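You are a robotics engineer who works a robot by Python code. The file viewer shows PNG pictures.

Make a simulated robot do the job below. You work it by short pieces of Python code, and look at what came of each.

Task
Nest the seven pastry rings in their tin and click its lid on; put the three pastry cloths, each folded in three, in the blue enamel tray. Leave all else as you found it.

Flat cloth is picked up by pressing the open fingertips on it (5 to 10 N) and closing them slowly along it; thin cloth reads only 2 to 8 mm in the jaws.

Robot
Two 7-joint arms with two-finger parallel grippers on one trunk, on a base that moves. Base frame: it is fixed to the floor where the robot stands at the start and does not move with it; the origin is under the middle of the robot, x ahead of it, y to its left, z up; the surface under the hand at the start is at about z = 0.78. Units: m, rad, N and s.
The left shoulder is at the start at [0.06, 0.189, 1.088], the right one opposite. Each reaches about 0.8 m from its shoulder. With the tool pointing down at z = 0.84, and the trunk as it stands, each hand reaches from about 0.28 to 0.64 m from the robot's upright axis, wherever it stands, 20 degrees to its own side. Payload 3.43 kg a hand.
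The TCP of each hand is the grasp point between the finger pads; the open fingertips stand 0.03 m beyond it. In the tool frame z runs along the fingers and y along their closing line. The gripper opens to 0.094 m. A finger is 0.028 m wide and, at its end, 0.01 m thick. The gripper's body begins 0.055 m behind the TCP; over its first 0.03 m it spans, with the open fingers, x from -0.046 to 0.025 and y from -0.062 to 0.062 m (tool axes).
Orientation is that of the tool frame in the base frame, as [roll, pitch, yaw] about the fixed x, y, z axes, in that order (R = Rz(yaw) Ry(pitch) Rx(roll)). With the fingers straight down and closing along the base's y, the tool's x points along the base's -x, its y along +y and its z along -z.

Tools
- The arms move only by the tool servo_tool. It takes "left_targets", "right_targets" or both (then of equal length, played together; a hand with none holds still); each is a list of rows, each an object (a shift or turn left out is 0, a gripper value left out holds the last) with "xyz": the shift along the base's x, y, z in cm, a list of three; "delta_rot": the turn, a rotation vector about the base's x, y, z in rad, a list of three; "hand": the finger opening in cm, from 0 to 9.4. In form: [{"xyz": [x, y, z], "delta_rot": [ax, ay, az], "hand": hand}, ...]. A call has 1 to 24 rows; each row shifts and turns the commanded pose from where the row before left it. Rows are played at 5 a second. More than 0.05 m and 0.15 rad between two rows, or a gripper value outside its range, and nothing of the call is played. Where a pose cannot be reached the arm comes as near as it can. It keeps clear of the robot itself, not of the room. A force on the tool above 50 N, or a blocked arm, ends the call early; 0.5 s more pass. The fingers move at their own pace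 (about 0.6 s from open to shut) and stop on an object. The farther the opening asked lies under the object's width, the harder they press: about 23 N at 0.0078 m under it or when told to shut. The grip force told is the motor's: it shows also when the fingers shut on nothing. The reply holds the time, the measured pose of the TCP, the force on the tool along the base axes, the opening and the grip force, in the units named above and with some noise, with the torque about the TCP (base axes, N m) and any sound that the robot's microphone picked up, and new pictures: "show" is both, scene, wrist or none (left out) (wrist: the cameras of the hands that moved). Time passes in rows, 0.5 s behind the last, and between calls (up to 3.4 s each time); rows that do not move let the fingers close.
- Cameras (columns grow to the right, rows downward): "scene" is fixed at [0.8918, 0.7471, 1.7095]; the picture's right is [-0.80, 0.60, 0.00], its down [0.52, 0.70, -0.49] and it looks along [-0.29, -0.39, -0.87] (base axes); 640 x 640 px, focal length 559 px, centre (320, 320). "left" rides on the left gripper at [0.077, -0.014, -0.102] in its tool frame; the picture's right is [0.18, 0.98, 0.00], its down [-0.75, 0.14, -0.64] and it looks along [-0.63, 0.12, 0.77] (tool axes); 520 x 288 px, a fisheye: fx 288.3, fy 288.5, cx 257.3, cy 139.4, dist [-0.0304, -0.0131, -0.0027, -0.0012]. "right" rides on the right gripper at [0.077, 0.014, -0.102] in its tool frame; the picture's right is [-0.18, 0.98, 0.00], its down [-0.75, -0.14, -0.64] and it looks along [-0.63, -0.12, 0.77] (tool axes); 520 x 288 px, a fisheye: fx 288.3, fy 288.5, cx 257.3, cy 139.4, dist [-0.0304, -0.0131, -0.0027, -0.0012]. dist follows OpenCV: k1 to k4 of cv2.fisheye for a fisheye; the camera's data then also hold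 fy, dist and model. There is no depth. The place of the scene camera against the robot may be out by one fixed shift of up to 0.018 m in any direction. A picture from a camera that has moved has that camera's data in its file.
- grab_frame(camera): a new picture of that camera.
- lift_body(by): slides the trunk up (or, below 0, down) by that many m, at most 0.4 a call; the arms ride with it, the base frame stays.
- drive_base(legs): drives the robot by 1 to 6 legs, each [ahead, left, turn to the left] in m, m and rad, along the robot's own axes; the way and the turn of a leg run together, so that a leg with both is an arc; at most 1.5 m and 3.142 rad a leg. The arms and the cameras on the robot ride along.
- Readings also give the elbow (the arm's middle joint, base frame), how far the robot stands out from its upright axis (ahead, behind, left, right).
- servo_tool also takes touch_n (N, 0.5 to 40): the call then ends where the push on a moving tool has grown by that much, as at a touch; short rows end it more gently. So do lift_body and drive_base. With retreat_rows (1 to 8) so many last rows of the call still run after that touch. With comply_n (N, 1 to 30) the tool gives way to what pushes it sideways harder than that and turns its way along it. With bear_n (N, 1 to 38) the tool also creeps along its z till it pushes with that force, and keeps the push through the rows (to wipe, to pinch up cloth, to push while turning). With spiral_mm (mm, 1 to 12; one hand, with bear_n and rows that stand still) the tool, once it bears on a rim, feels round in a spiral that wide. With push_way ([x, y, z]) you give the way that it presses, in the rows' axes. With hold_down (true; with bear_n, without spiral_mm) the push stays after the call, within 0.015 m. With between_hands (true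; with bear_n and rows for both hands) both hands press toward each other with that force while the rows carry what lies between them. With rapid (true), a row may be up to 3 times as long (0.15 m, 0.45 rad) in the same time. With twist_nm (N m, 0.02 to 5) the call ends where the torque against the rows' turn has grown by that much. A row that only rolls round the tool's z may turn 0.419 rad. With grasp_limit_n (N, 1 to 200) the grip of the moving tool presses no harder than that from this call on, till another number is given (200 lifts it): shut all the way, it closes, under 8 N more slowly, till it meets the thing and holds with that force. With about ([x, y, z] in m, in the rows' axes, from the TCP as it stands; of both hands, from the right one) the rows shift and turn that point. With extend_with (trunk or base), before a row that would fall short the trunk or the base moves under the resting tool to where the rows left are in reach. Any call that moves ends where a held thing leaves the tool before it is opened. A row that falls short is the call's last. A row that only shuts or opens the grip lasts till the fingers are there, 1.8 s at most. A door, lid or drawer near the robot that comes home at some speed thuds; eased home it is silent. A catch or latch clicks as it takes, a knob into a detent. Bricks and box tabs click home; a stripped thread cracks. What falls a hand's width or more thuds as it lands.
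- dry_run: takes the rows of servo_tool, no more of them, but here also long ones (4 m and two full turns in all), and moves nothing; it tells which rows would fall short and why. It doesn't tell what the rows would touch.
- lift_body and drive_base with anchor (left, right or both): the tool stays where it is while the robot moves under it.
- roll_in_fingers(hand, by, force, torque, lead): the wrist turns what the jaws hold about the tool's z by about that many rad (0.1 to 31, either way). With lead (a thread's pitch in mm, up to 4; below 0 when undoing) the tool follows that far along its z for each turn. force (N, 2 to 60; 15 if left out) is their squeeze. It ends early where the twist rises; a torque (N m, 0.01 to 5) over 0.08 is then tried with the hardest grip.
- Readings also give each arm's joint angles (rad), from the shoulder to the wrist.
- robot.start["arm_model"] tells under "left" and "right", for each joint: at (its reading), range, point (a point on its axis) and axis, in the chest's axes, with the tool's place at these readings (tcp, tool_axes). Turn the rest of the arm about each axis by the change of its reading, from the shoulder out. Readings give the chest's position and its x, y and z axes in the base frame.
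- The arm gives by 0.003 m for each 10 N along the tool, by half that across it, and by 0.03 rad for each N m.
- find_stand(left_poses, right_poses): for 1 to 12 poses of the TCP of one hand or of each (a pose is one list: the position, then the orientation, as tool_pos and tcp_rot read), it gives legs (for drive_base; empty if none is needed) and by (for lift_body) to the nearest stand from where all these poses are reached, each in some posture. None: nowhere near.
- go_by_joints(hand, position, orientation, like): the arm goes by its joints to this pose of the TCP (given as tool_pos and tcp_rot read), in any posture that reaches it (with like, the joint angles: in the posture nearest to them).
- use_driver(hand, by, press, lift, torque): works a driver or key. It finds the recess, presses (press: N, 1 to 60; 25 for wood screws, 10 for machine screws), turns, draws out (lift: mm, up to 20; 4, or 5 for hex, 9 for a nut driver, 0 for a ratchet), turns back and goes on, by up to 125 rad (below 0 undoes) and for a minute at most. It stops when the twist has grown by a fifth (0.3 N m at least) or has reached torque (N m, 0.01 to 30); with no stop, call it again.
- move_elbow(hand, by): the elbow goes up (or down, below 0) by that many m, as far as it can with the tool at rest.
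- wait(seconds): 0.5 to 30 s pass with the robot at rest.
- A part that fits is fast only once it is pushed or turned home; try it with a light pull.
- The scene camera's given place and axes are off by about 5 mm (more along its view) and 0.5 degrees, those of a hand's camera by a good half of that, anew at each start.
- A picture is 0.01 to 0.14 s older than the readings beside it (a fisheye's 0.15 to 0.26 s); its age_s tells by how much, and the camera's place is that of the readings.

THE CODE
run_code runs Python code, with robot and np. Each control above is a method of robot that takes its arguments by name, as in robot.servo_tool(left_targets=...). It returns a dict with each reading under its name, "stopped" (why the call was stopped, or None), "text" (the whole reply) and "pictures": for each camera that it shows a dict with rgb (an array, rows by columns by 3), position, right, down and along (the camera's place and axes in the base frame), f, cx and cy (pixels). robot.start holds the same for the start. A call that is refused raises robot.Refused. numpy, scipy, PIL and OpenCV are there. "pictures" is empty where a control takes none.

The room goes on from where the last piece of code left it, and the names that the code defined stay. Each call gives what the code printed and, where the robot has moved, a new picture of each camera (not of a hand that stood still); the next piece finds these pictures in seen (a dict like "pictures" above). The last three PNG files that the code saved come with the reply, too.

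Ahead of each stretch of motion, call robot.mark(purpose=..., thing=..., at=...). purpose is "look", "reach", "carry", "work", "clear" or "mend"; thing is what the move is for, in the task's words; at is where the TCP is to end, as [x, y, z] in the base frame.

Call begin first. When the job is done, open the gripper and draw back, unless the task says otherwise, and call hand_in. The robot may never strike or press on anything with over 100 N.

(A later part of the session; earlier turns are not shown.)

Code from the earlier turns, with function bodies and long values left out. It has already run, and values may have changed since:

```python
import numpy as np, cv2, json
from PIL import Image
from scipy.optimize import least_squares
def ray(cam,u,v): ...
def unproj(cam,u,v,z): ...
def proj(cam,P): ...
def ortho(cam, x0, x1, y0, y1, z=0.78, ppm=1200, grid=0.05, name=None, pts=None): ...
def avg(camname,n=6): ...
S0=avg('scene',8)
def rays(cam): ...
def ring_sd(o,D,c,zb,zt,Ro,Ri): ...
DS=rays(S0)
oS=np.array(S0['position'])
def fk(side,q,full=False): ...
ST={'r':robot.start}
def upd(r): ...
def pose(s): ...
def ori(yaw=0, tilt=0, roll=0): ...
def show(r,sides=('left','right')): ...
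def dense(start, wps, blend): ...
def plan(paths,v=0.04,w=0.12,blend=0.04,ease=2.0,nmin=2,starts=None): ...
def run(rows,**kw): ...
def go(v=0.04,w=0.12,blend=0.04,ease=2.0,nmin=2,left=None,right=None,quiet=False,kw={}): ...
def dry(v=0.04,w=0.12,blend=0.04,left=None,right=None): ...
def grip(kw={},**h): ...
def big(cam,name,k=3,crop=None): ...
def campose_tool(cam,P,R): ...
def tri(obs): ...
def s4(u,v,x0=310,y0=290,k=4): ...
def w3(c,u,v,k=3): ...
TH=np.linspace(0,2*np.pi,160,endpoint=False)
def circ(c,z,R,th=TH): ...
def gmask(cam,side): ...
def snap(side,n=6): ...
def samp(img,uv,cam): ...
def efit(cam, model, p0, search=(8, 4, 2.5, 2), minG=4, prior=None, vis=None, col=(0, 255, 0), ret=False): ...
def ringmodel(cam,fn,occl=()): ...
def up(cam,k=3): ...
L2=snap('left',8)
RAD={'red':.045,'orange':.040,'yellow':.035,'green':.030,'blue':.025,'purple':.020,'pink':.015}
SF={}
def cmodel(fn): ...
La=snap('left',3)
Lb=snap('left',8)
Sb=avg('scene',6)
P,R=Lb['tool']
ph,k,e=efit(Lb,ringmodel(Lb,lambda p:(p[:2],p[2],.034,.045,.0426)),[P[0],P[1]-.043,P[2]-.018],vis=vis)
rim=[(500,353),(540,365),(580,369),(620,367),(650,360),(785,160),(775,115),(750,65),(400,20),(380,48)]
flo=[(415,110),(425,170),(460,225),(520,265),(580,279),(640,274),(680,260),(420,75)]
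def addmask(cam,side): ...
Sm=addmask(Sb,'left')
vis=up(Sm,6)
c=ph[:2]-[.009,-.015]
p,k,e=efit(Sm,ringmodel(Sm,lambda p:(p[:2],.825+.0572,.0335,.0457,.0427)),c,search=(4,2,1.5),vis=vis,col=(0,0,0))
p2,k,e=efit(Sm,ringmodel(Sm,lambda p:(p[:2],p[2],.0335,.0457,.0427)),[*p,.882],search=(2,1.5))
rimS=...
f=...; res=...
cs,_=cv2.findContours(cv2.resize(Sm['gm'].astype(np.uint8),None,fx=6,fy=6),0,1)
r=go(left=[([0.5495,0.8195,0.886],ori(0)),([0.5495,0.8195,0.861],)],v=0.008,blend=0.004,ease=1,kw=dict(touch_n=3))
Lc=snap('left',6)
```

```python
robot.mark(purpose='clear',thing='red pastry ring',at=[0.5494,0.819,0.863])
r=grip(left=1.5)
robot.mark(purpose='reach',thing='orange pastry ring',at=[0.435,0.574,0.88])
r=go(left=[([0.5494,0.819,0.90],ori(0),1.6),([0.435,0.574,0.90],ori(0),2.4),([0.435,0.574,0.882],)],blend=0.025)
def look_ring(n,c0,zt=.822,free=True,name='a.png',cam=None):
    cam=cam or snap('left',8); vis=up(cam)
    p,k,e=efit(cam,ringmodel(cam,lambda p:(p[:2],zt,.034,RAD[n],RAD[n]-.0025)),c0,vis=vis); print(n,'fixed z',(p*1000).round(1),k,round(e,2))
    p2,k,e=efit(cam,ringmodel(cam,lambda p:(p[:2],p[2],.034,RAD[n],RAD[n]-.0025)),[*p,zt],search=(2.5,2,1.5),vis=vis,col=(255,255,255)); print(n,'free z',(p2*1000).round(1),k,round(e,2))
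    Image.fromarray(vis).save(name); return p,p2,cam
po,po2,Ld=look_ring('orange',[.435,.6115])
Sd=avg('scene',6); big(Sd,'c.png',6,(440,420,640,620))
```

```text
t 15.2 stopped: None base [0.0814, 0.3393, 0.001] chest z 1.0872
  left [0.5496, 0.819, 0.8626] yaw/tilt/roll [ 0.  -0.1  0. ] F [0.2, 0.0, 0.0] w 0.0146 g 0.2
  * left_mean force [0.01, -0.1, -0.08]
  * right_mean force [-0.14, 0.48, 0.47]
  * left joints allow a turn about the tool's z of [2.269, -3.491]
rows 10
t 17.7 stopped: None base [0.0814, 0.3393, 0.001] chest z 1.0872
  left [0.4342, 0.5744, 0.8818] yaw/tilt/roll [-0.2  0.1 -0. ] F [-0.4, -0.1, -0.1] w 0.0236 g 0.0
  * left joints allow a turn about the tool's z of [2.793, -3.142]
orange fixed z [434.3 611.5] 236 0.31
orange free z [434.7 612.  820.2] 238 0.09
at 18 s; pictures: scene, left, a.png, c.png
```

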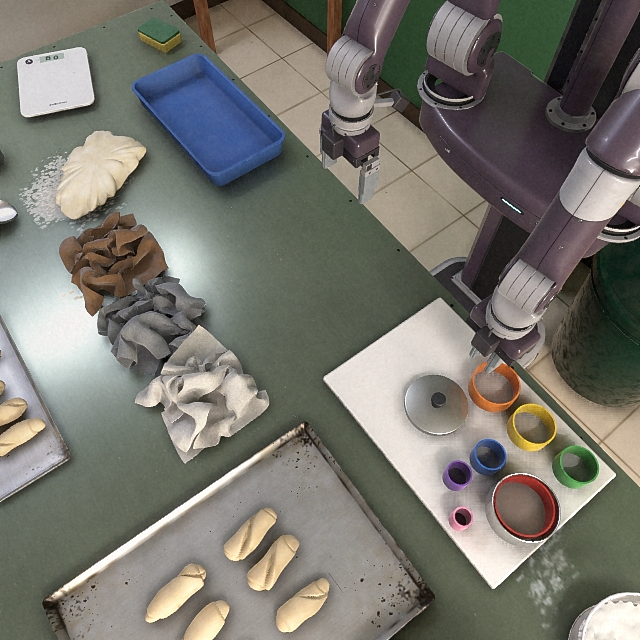

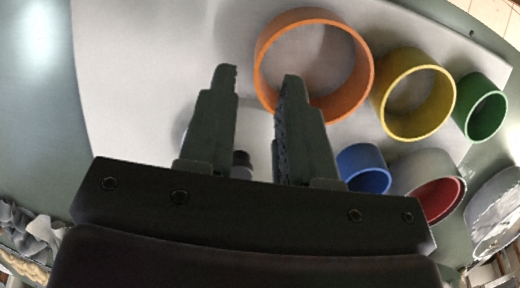

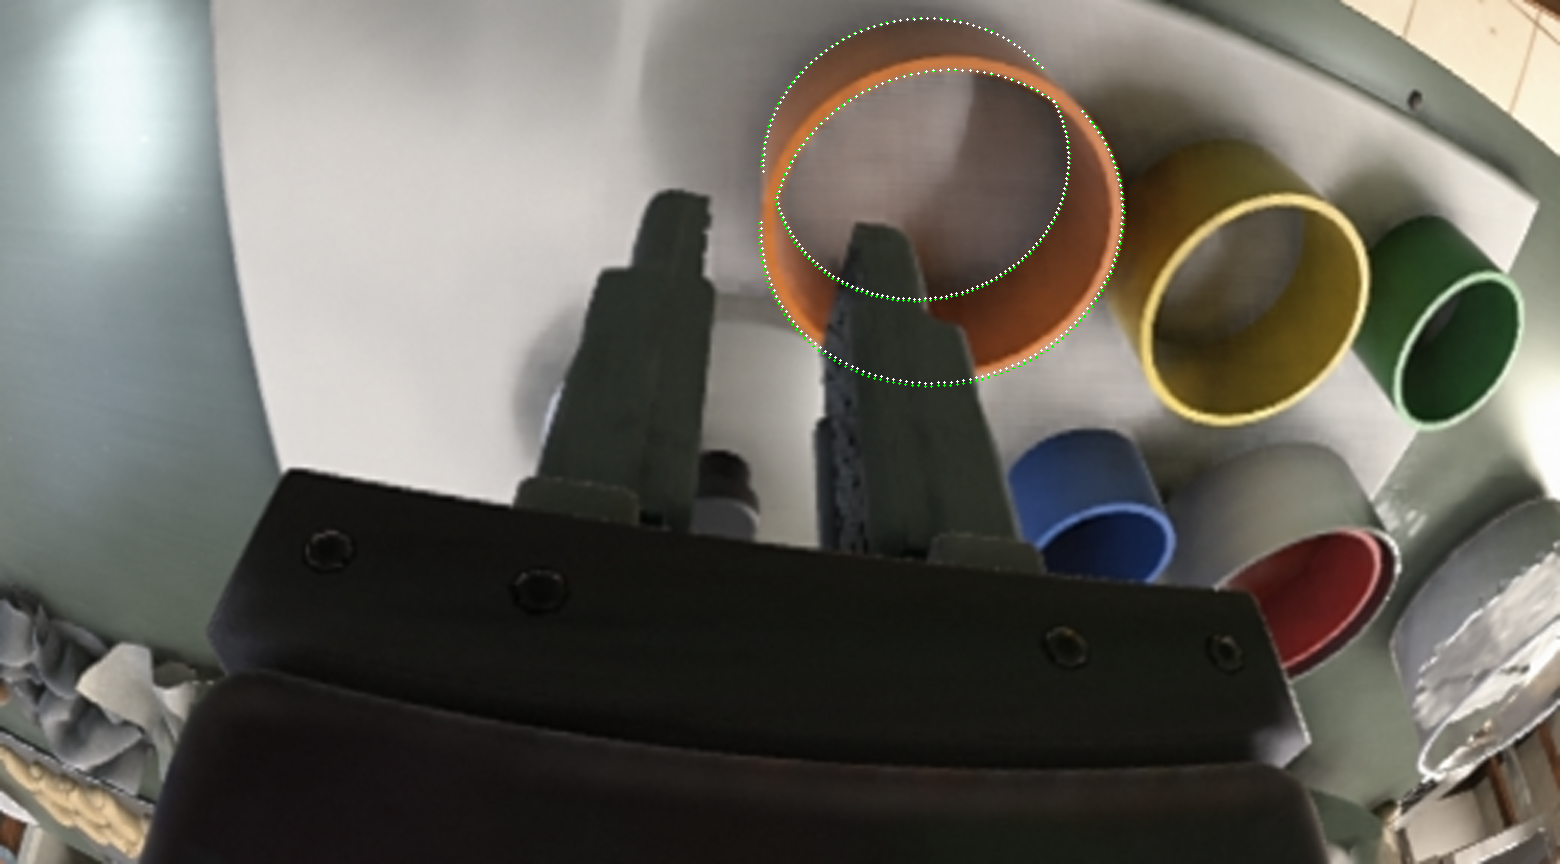

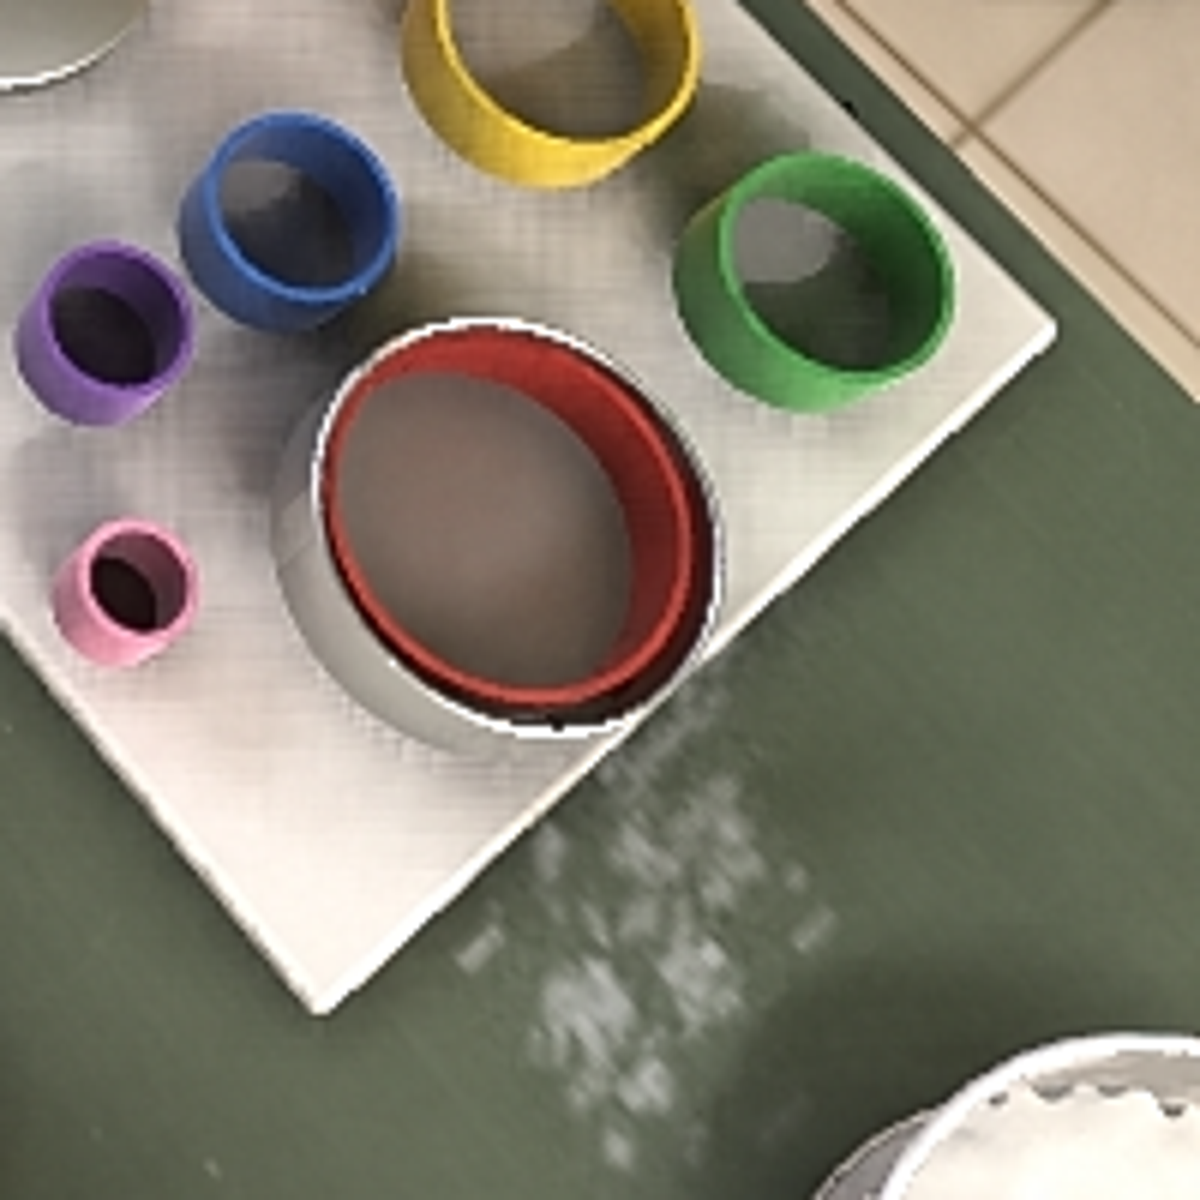

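```python
def innermodel(cam,fn,occl=()):
    m=ringmodel(cam,fn,occl); N=len(TH)
    def model(p):
        X,X2,ok=m(p); ok=ok.copy(); ok[:N]=False; ok[2*N:3*N]=False; return X,X2,ok
    return model
def scene_in(n,c0,S=None,name='c.png'):
    S=S or avg('scene',8); vis=up(S,8)
    p,k,e=efit(S,innermodel(S,lambda p:(p[:2],.826,.0335,RAD[n]+.0006,RAD[n]-.0024)),c0,search=(2.5,1.5,1.2),vis=vis,col=(0,255,255)); print(n,'in tin, scene',(p*1000).round(1),k,round(e,2))
    for q in proj(S,circ(p,.826,RAD[n]+.0005)[::3]): cv2.circle(vis,(int(q[0]*8),int(q[1]*8)),1,(255,255,255),-1)
    Image.fromarray(vis[455*8:560*8,470*8:580*8]).save(name); return p
pr=scene_in('red',[.539,.796],Sd)
OFF=np.array([.012,-.0196]); tg=pr+OFF; print(tg)
g=np.array([po2[0],po2[1]+.0006-.0375,.842])
robot.mark(purpose='reach',thing='orange pastry ring',at=g.tolist())
r=go(left=[([g[0],g[1],.865],ori(0)),(g,)],v=0.02,blend=0.01,ease=1)
r=grip(left=0)
if 0.001<r['left_width']<0.009:
    h=np.array([tg[0]-.001,tg[1]-.0375,.893])
    robot.mark(purpose='carry',thing='orange pastry ring',at=h.tolist())
    r=go(left=[([g[0],g[1],0.905],),([h[0],h[1],0.905],),(h,)],blend=0.025)
Lb=snap('left',8); Sb=avg('scene',6); big(Lb,'b.png')
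```

```text
red in tin, scene [537.1 795.7] 144 0.08
[0.5490762  0.77607336]
rows 3
t 19.4 stopped: None base [0.0814, 0.3393, 0.001] chest z 1.0872
  left [0.4352, 0.5754, 0.8426] yaw/tilt/roll [-0.2  0.1 -0. ] F [0.1, -0.1, -0.2] w 0.0236 g 0.0
  * left joints allow a turn about the tool's z of [2.793, -3.142]
t 20.0 stopped: None base [0.0814, 0.3393, 0.001] chest z 1.0872
  left [0.4347, 0.5751, 0.8416] yaw/tilt/roll [-0.2  0.1 -0. ] F [-0.1, -0.1, 0.1] w 0.004 g 22.9
  * left_mean force [-0.01, -0.05, -0.05]
  * right_mean force [-0.16, 0.55, 0.2]
  * left joints allow a turn about the tool's z of [2.793, -3.142]
rows 9
t 22.2 stopped: None base [0.0813, 0.3393, 0.001] chest z 1.0872
  left [0.5488, 0.7393, 0.8936] yaw/tilt/roll [-0.2  0.1 -0. ] F [0.0, -0.2, -0.2] w 0.004 g 22.8
  * left joints allow a turn about the tool's z of [2.443, -3.491]
at 22 s; pictures: scene, left, c.png, b.png
```

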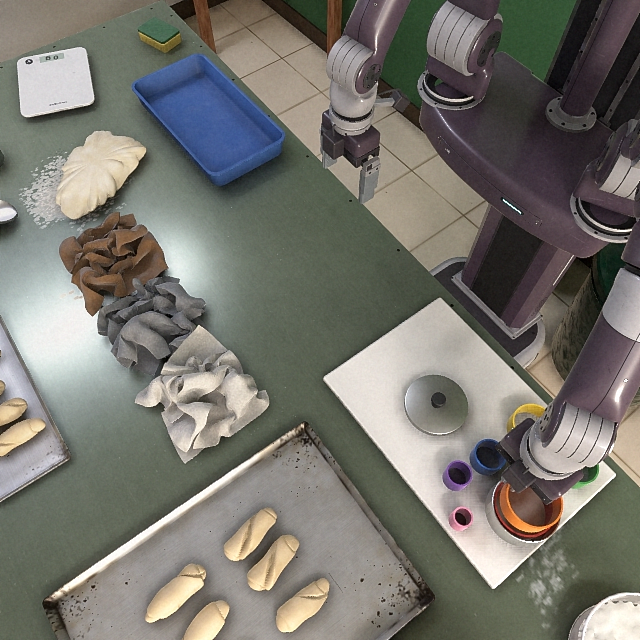

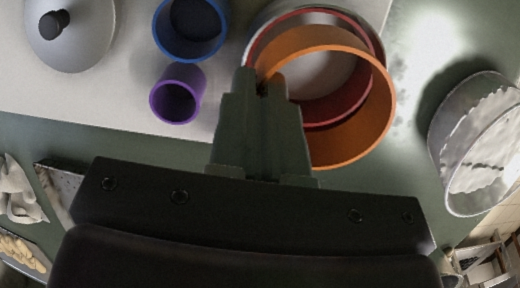

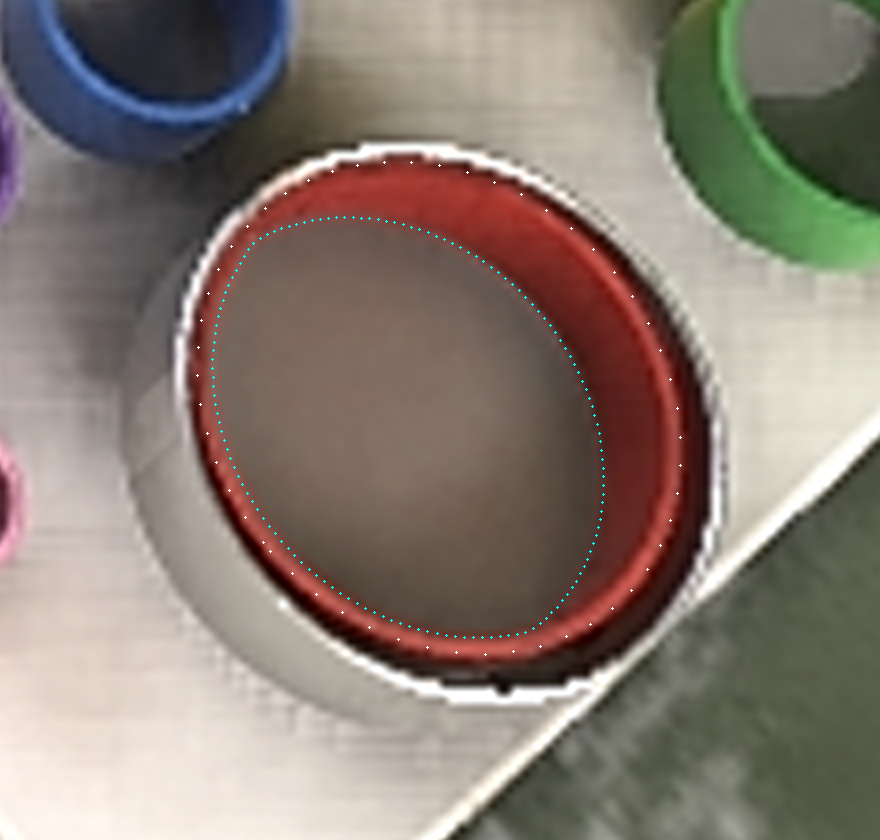

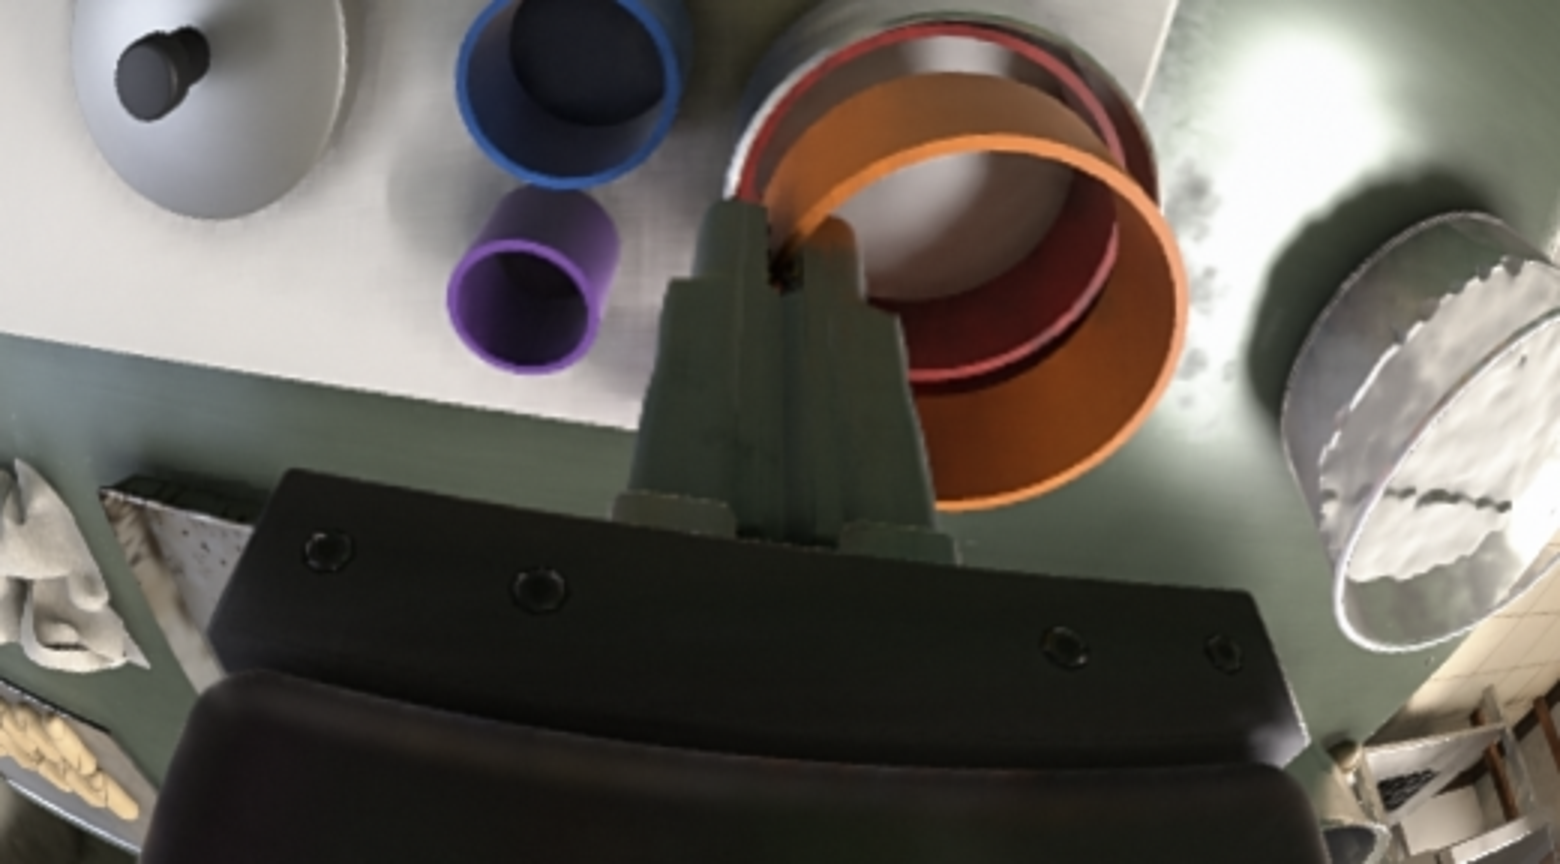

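```python
def rimmodel(cam,fn,occl=()):
    o=np.array(cam['position'])
    def model(p):
        c,zt,h,Ro,Ri=fn(p); c=np.array(c); N=len(TH)
        L=[(zt,Ro),(zt,Ri),(zt-h,Ri)]
        X=np.concatenate([circ(c,z,R) for z,R in L]); X2=np.concatenate([circ(c,z,R,TH+.01) for z,R in L])
        ok=np.abs(ring_sd(o,X-o,c,zt-h,zt,Ro,Ri))<5e-5; ok[:2*N]=True
        for (c2,zt2,h2,Ro2,Ri2) in occl: ok&=ring_sd(o,X-o,np.array(c2),zt2-h2,zt2,Ro2,Ri2)<-.0015
        return X,X2,ok
    return model
def align(cam,n,nt,off0,tg,zt=.823,dz=-.020):
    vis=up(cam,4); P,R=cam['tool']
    ph,k,e=efit(cam,ringmodel(cam,lambda p:(p[:2],p[2],.034,RAD[n],RAD[n]-.0025)),[P[0]+off0[0],P[1]+off0[1],P[2]+dz],search=(4,2.5,1.5,1.5),vis=vis); print('held',(ph*1000).round(1),'from tcp',((ph-P)*1000).round(1),k,round(e,2))
    oc=[(ph[:2],ph[2],.034,RAD[n],RAD[n]-.0025)]
    # coarse: brightest rim band
    lab=cv2.cvtColor(cam['rgb'].astype(np.float32)/255,cv2.COLOR_RGB2Lab); o=np.array(cam['position']); best=None; H,W=lab.shape[:2]
    for z in zt+np.arange(-3,3.1,1.5)*.001:
      for dx in np.arange(-4,4.1,.5)*.001:
        for dy in np.arange(-4,4.1,.5)*.001:
            c=tg+[dx,dy]; X=np.stack([circ(c,z,RAD[nt]-.00125+d,TH[::2]) for d in(-.0022,0,.0022)]); uv=proj(cam,X)
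            ok=(ring_sd(o,X[1]-o,ph[:2],ph[2]-.034,ph[2],RAD[n],RAD[n]-.0025)<-.002)&(uv[1,:,1]>2)&(uv[1,:,1]<H-3)&~cam['gm'][np.clip(uv[1,:,1].astype(int),0,H-1),np.clip(uv[1,:,0].astype(int),0,W-1)]
            v=samp(lab,uv,cam); v=np.linalg.norm(v[...,1:]@np.eye(2),axis=-1)*0+ (v[...,1:]@HUE[nt]); sc=(2*v[1]-v[0]-v[2])[ok].sum()
            if best is None or sc>best[0]: best=(sc,c,z)
    print('coarse',(best[1]*1000).round(1),best[2])
    pt,k,e=efit(cam,rimmodel(cam,lambda p:(p[:2],p[2],.034,RAD[nt],RAD[nt]-.0025),oc),[*best[1],best[2]],search=(1.6,1.4,1.4),vis=vis,col=(0,255,255)); print('target',(pt*1000).round(1),k,round(e,2))
    print('shift',((pt[:2]-ph[:2])*1000).round(1),'predicted',((tg-ph[:2])*1000).round(1))
    u=proj(cam,ph); u0=int(max(0,u[0]-130)*4); Image.fromarray(vis[:760,u0:u0+1040]).resize((1560,1140),Image.BICUBIC).save('a.png'); return ph,pt
labS=cv2.cvtColor(S0['rgb'].astype(np.float32)/255,cv2.COLOR_RGB2Lab); HUE={}
for n in RAD:
    m=ring_sd(oS,DS,SF[n][:2],.791,.825,RAD[n],RAD[n]-.003)>.001; h=np.median(labS[m][:,1:],0); HUE[n]=h/np.linalg.norm(h)
ph,pt=align(Lb,'orange','red',[0,.0375],tg)
Sm=addmask(Sb,'left'); vis=up(Sm,8)
p,k,e=efit(Sm,ringmodel(Sm,lambda p:(p[:2],.825+.052,.0335,.0407,.0377)),ph[:2]-OFF,search=(3,2,1.5),vis=vis,col=(0,0,0)); print('held scene',(p*1000).round(1),k,e,'shift',(pr-p)*1000)
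Image.fromarray(vis[455*8:560*8,470*8:580*8]).save('c.png')
```

```text
held [549.7 775.6 873.9] from tcp [  0.9  36.3 -19.7] 180 0.1
coarse [549.1 776.6] 0.8244999999999999
target [549.5 776.7 823.6] 209 0.19
shift [-0.2  1. ] predicted [-0.7  0.4]
held scene [539.9 795.6] 157 0.10398830098049766 shift [-2.78129608  0.10170028]
at 22 s; pictures: a.png, c.png
```

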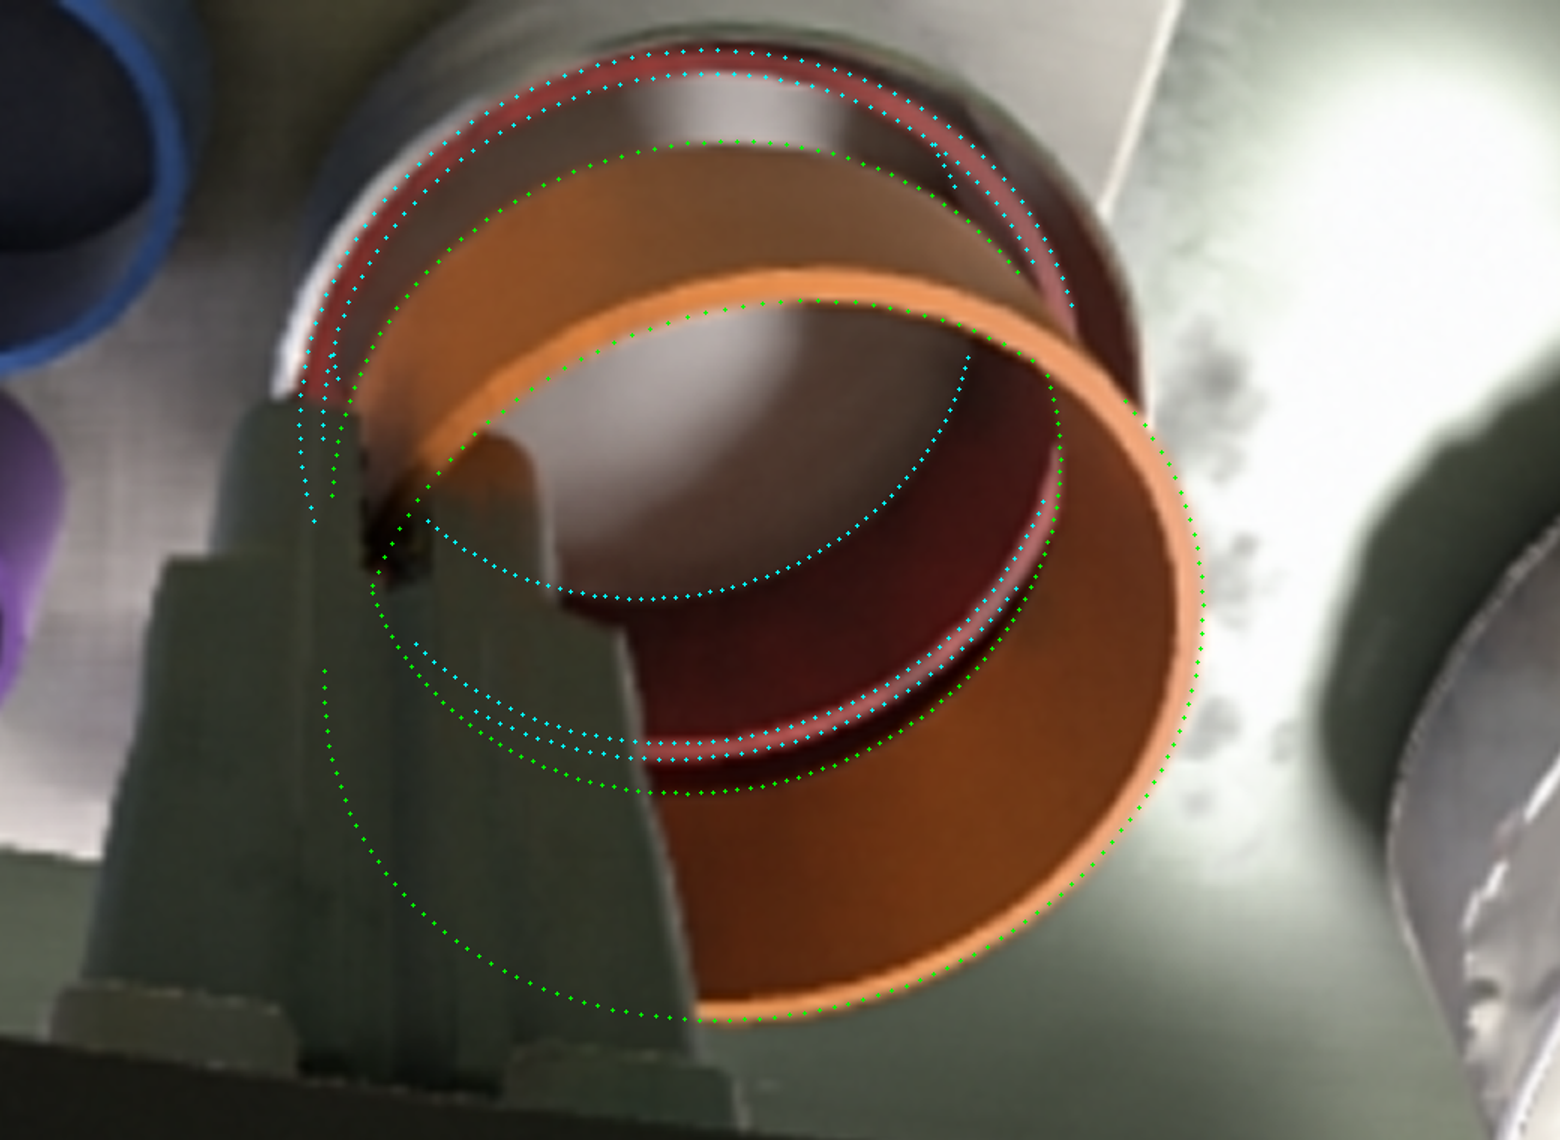

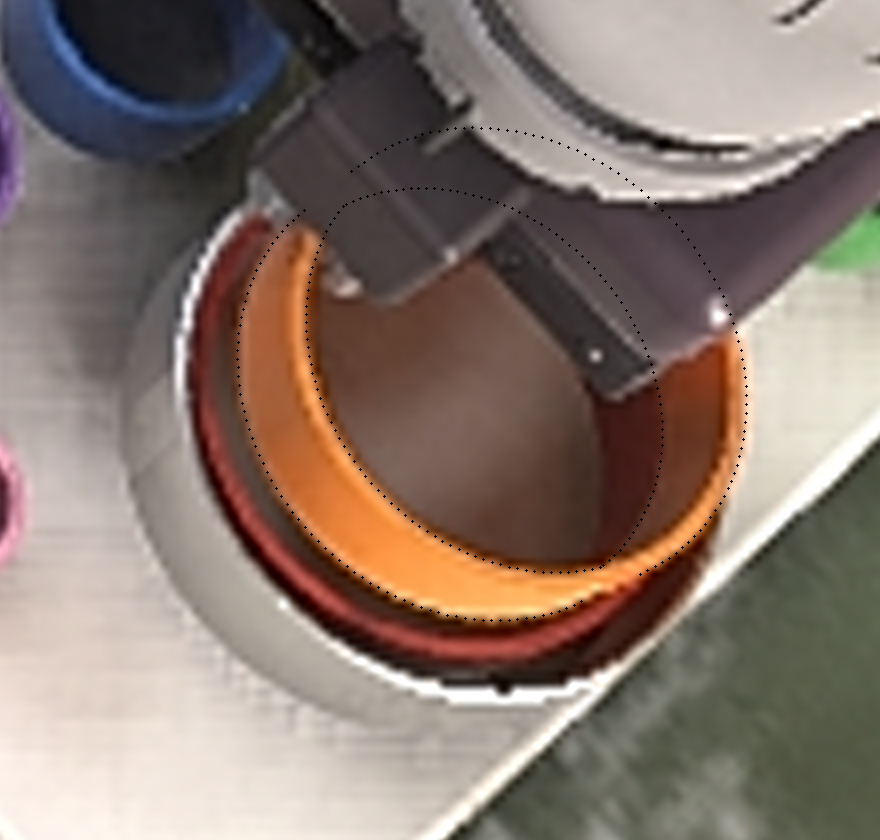

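```python
def insert(n,shift,zend):
    P,R=pose('left'); e=np.array([P[0]+shift[0],P[1]+shift[1],zend])
    robot.mark(purpose='carry',thing=n+' pastry ring',at=e.tolist())
    r=go(left=[([e[0],e[1],P[2]-.006],),(e,)],v=0.008,blend=0.003,ease=1,kw=dict(touch_n=2.5))
    return r['left_tool_pos'][2]<zend+.004,e
ok,e=insert('orange',[-.001,.0007],0.864)
if ok:
    robot.mark(purpose='clear',thing='orange pastry ring',at=e.tolist())
    r=grip(left=1.4)
    y0=SF['yellow'][:2]+[.010,-.016]
    robot.mark(purpose='reach',thing='yellow pastry ring',at=[*y0,0.88])
    r=go(left=[([e[0],e[1],0.895],ori(0),1.6),([*y0,0.895],ori(0),8.4),([*y0,0.878],)],blend=0.02)
    po,po2,Ld=look_ring('yellow',y0)
    pr=scene_in('orange',pr)
```

```text
rows 5
t 24.2 stopped: None base [0.0814, 0.3393, 0.001] chest z 1.0872
  left [0.5475, 0.7394, 0.8632] yaw/tilt/roll [-0.2  0.1 -0. ] F [-0.2, 0.0, -0.2] w 0.004 g 22.7
  * left joints allow a turn about the tool's z of [2.443, -3.491]
t 24.7 stopped: None base [0.0814, 0.3393, 0.001] chest z 1.0872
  left [0.5474, 0.7395, 0.8633] yaw/tilt/roll [ 0.1 -0.1 -0.1] F [0.2, 0.0, -0.2] w 0.0139 g 0.0
  * left_mean force [0.03, -0.18, -0.02]
  * right_mean force [-0.04, 0.47, 0.04]
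  * left joints allow a turn about the tool's z of [2.443, -3.491]
rows 6
t 26.4 stopped: None base [0.0814, 0.3393, 0.001] chest z 1.0872
  left [0.4379, 0.6998, 0.8782] yaw/tilt/roll [ 0.1 -0.1  0.1] F [0.1, 0.1, -0.1] w 0.0837 g 0.1
  * left joints allow a turn about the tool's z of [2.443, -3.491]
yellow fixed z [438.9 698.8] 270 0.41
yellow free z [439.6 698.9 819.7] 270 0.08
orange in tin, scene [536.7 795.8] 142 0.1
at 26 s; pictures: scene, left, a.png, c.png
```

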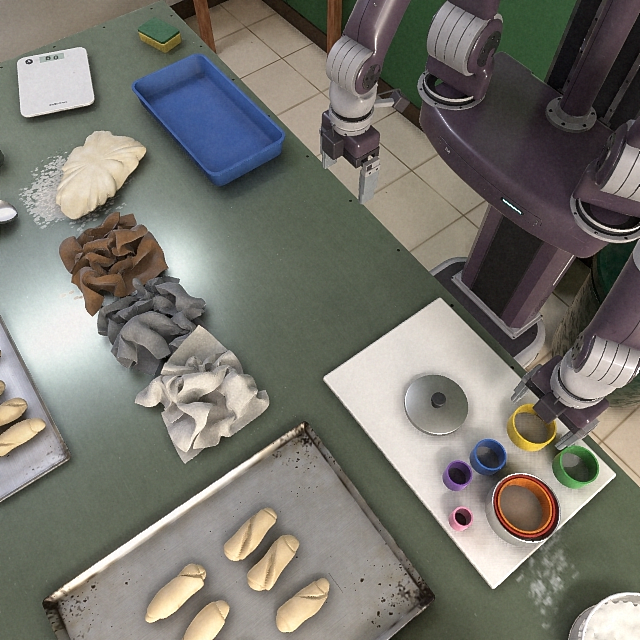

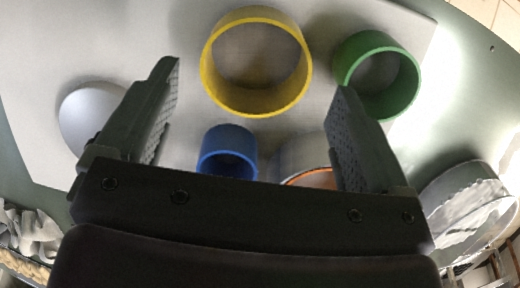

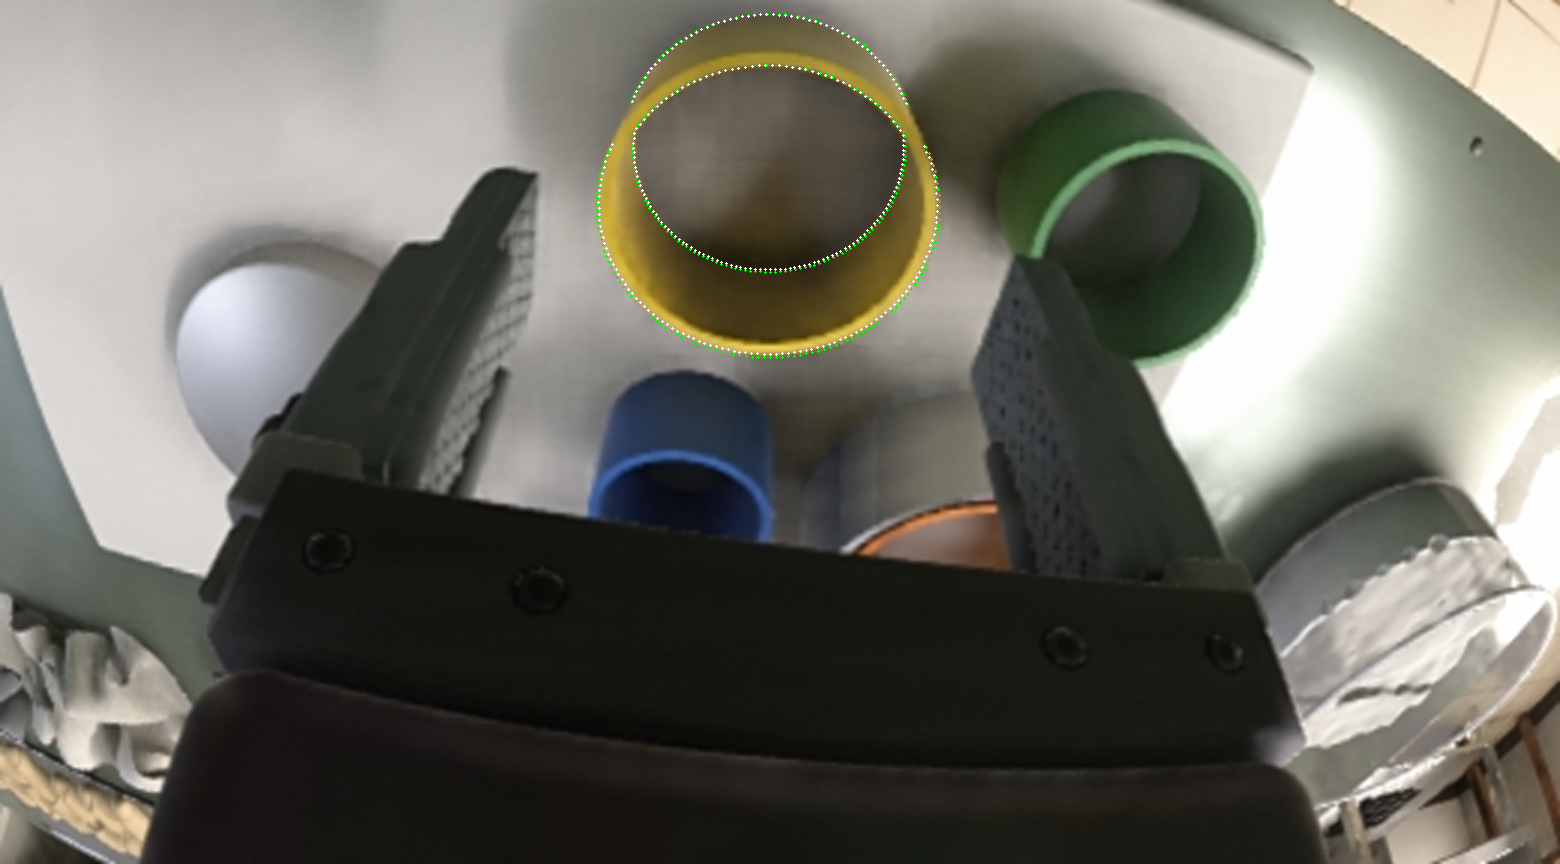

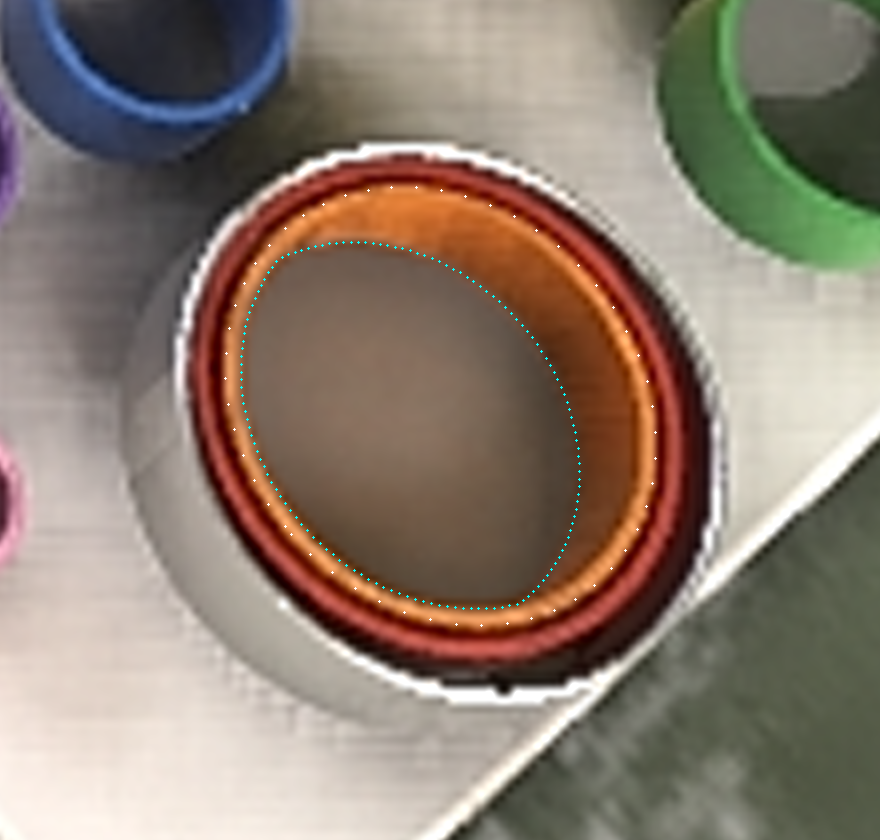

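```python
def pick_carry(n,p,pr,yaw=0,zg=.841):
    tg=pr+OFF
    g=np.array([p[0]-.0006*np.sin(np.radians(yaw)),p[1]+.0006*np.cos(np.radians(yaw)),zg]); P,R=pose('left')
    robot.mark(purpose='reach',thing=n+' pastry ring',at=g.tolist())
    r=go(left=[([g[0],g[1],P[2]-.012],ori(yaw)),(g,)],v=0.02,blend=0.008,ease=1,quiet=True)
    r=grip(left=round(RAD[n]*200-0.9,2))
    if not(abs(r['left_width']-2*RAD[n]+.001)<.004): print('bad grip'); return None
    h=np.array([tg[0]-.0008,tg[1]+.0008,.893])
    robot.mark(purpose='carry',thing=n+' pastry ring',at=h.tolist())
    r=go(left=[([g[0],g[1],0.903],),([h[0],h[1],0.903],ori(0)),(h,)],blend=0.018,v=0.03)
    return tg
tg=pick_carry('yellow',po2,pr)
Lb=snap('left',8); ph,pt=align(Lb,'yellow','orange',[0,-.0006],tg,dz=-.021)
```

```text
t 28.1 stopped: None base [0.0814, 0.3393, 0.001] chest z 1.0872
  left [0.4395, 0.6997, 0.8414] yaw/tilt/roll [ 0.1  0.2 -0.3] F [0.4, 0.0, 0.3] w 0.0685 g 22.8
  * left_mean force [0.22, -0.1, 0.05]
  * right_mean force [0.0, 0.34, -0.01]
  * left joints allow a turn about the tool's z of [2.443, -3.491]
rows 9
t 30.4 stopped: None base [0.0813, 0.3393, 0.001] chest z 1.0872
  left [0.5473, 0.7773, 0.8929] yaw/tilt/roll [ 0.1 -0.1 -0. ] F [0.2, -0.3, -0.1] w 0.0685 g 22.3
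  * left joints allow a turn about the tool's z of [2.443, -3.491]
held [547.  776.4 873.6] from tcp [ -0.3  -0.9 -19.3] 249 0.16
coarse [548.7 775.7] 0.8244999999999999
target [548.5 775.7 824.7] 227 0.18
shift [ 1.5 -0.7] predicted [ 1.7 -0.1]
at 30 s; pictures: scene, left, a.png
```

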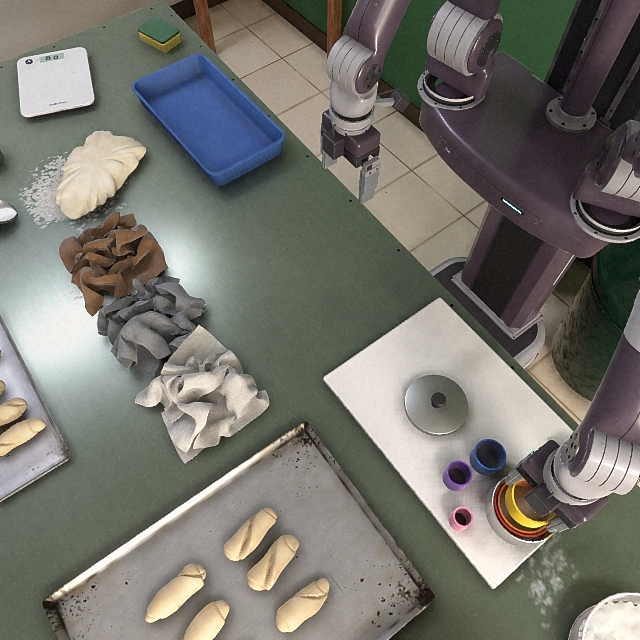

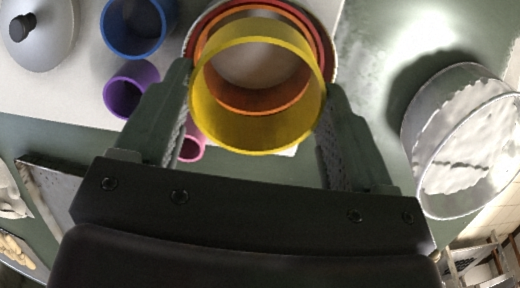

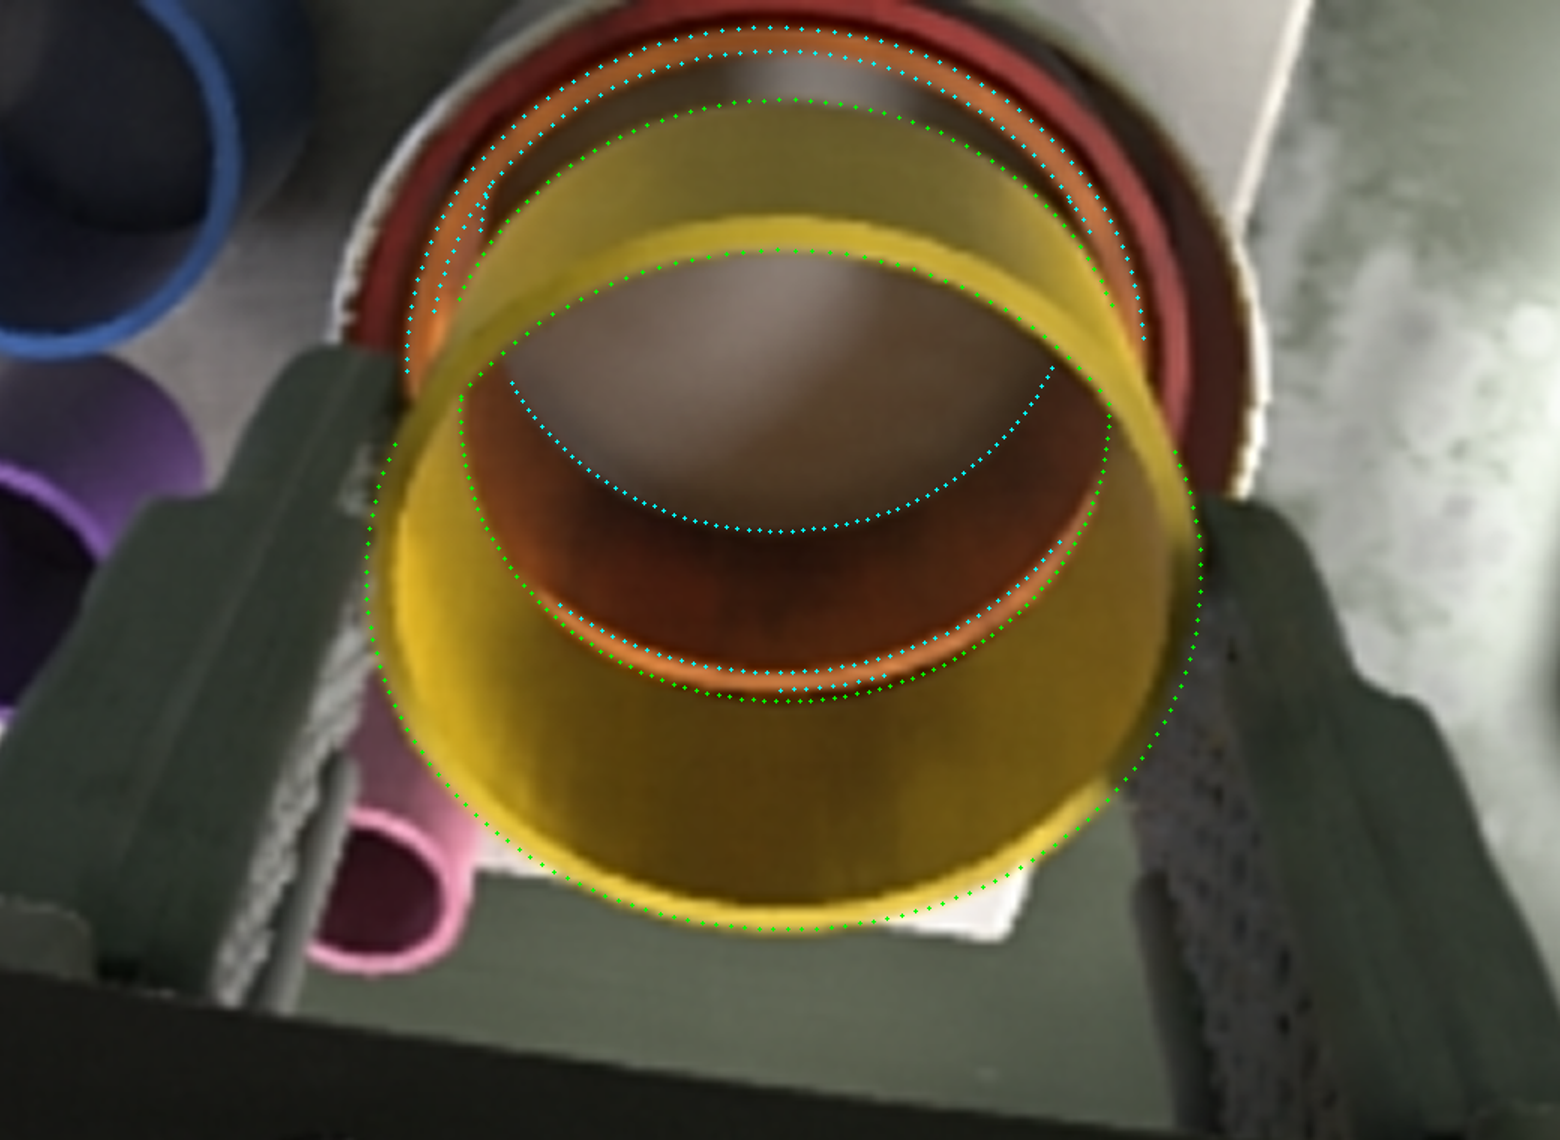

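```python
def next_hover(n,nn,e,c,yaw=0,extra=1.4):
    robot.mark(purpose='clear',thing=n+' pastry ring',at=e.tolist())
    r=grip(left=round(RAD[n]*200+0.7,2))
    robot.mark(purpose='reach',thing=nn+' pastry ring',at=[*c,0.878])
    r=go(left=[([e[0],e[1],0.892],ori(0)),([*c,0.892],ori(yaw),RAD[nn]*200+extra),([*c,0.878],)],blend=0.018,v=0.03)
ok,e=insert('yellow',[.001,-.0007],0.864)
if ok:
    y0=SF['green'][:2]+[.012,-.019]
    next_hover('yellow','green',e,y0)
    po,po2,Ld=look_ring('green',y0,zt=.821,name='b.png')
    pr=scene_in('yellow',pr)
    if np.linalg.norm(po2[:2]-y0)<.005:
        tg=pick_carry('green',po2,pr)
        Lb=snap('left',8); ph,pt=align(Lb,'green','yellow',[0,-.0006],tg,dz=-.020)
```

```text
rows 5
t 32.2 stopped: None base [0.0814, 0.3393, 0.001] chest z 1.0872
  left [0.5493, 0.7768, 0.864] yaw/tilt/roll [-0.4  0.1  0.3] F [0.0, 0.2, -0.3] w 0.0685 g 23.1
  * left joints allow a turn about the tool's z of [2.443, -3.491]
t 32.7 stopped: None base [0.0814, 0.3393, 0.001] chest z 1.0872
  left [0.5479, 0.7765, 0.8641] yaw/tilt/roll [-0.4  0.1  0.3] F [0.1, -0.4, 0.0] w 0.0766 g 0.1
  * left_mean force [0.09, -0.19, 0.03]
  * right_mean force [-0.18, 0.44, -0.02]
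  * left joints allow a turn about the tool's z of [2.443, -3.491]
rows 7
t 34.7 stopped: None base [0.0814, 0.3393, 0.001] chest z 1.0872
  left [0.4333, 0.7856, 0.8777] yaw/tilt/roll [ 0.1 -0.1 -0.1] F [-0.1, -0.1, -0.1] w 0.0735 g 0.0
  * left joints allow a turn about the tool's z of [2.269, -3.665]
green fixed z [433.3 785.5] 237 0.1
green free z [433.4 785.6 820.7] 237 0.1
yellow in tin, scene [536.4 795.5] 140 0.09
t 36.9 stopped: None base [0.0814, 0.3393, 0.001] chest z 1.0872
  left [0.4329, 0.7854, 0.8418] yaw/tilt/roll [ 0.1 -0.2 -0.1] F [-0.1, -0.3, -0.1] w 0.0589 g 19.4
  * left_mean force [0.08, -0.25, -0.1]
  * right_mean force [-0.24, 0.38, -0.14]
  * left joints allow a turn about the tool's z of [2.269, -3.665]
rows 8
t 39.1 stopped: None base [0.0813, 0.3393, 0.001] chest z 1.0872
  left [0.5481, 0.7763, 0.8925] yaw/tilt/roll [0.1 0.1 0.2] F [0.3, -0.2, -0.1] w 0.0589 g 19.3
  * left joints allow a turn about the tool's z of [2.443, -3.491]
held [547.4 775.6 873. ] from tcp [ -0.7  -0.7 -19.5] 235 0.1
coarse [549.4 776.4] 0.823
target [549.  776.1 824.3] 199 0.19
shift [1.5 0.5] predicted [0.9 0.3]
at 39 s; pictures: scene, left, b.png, c.png, a.png
```

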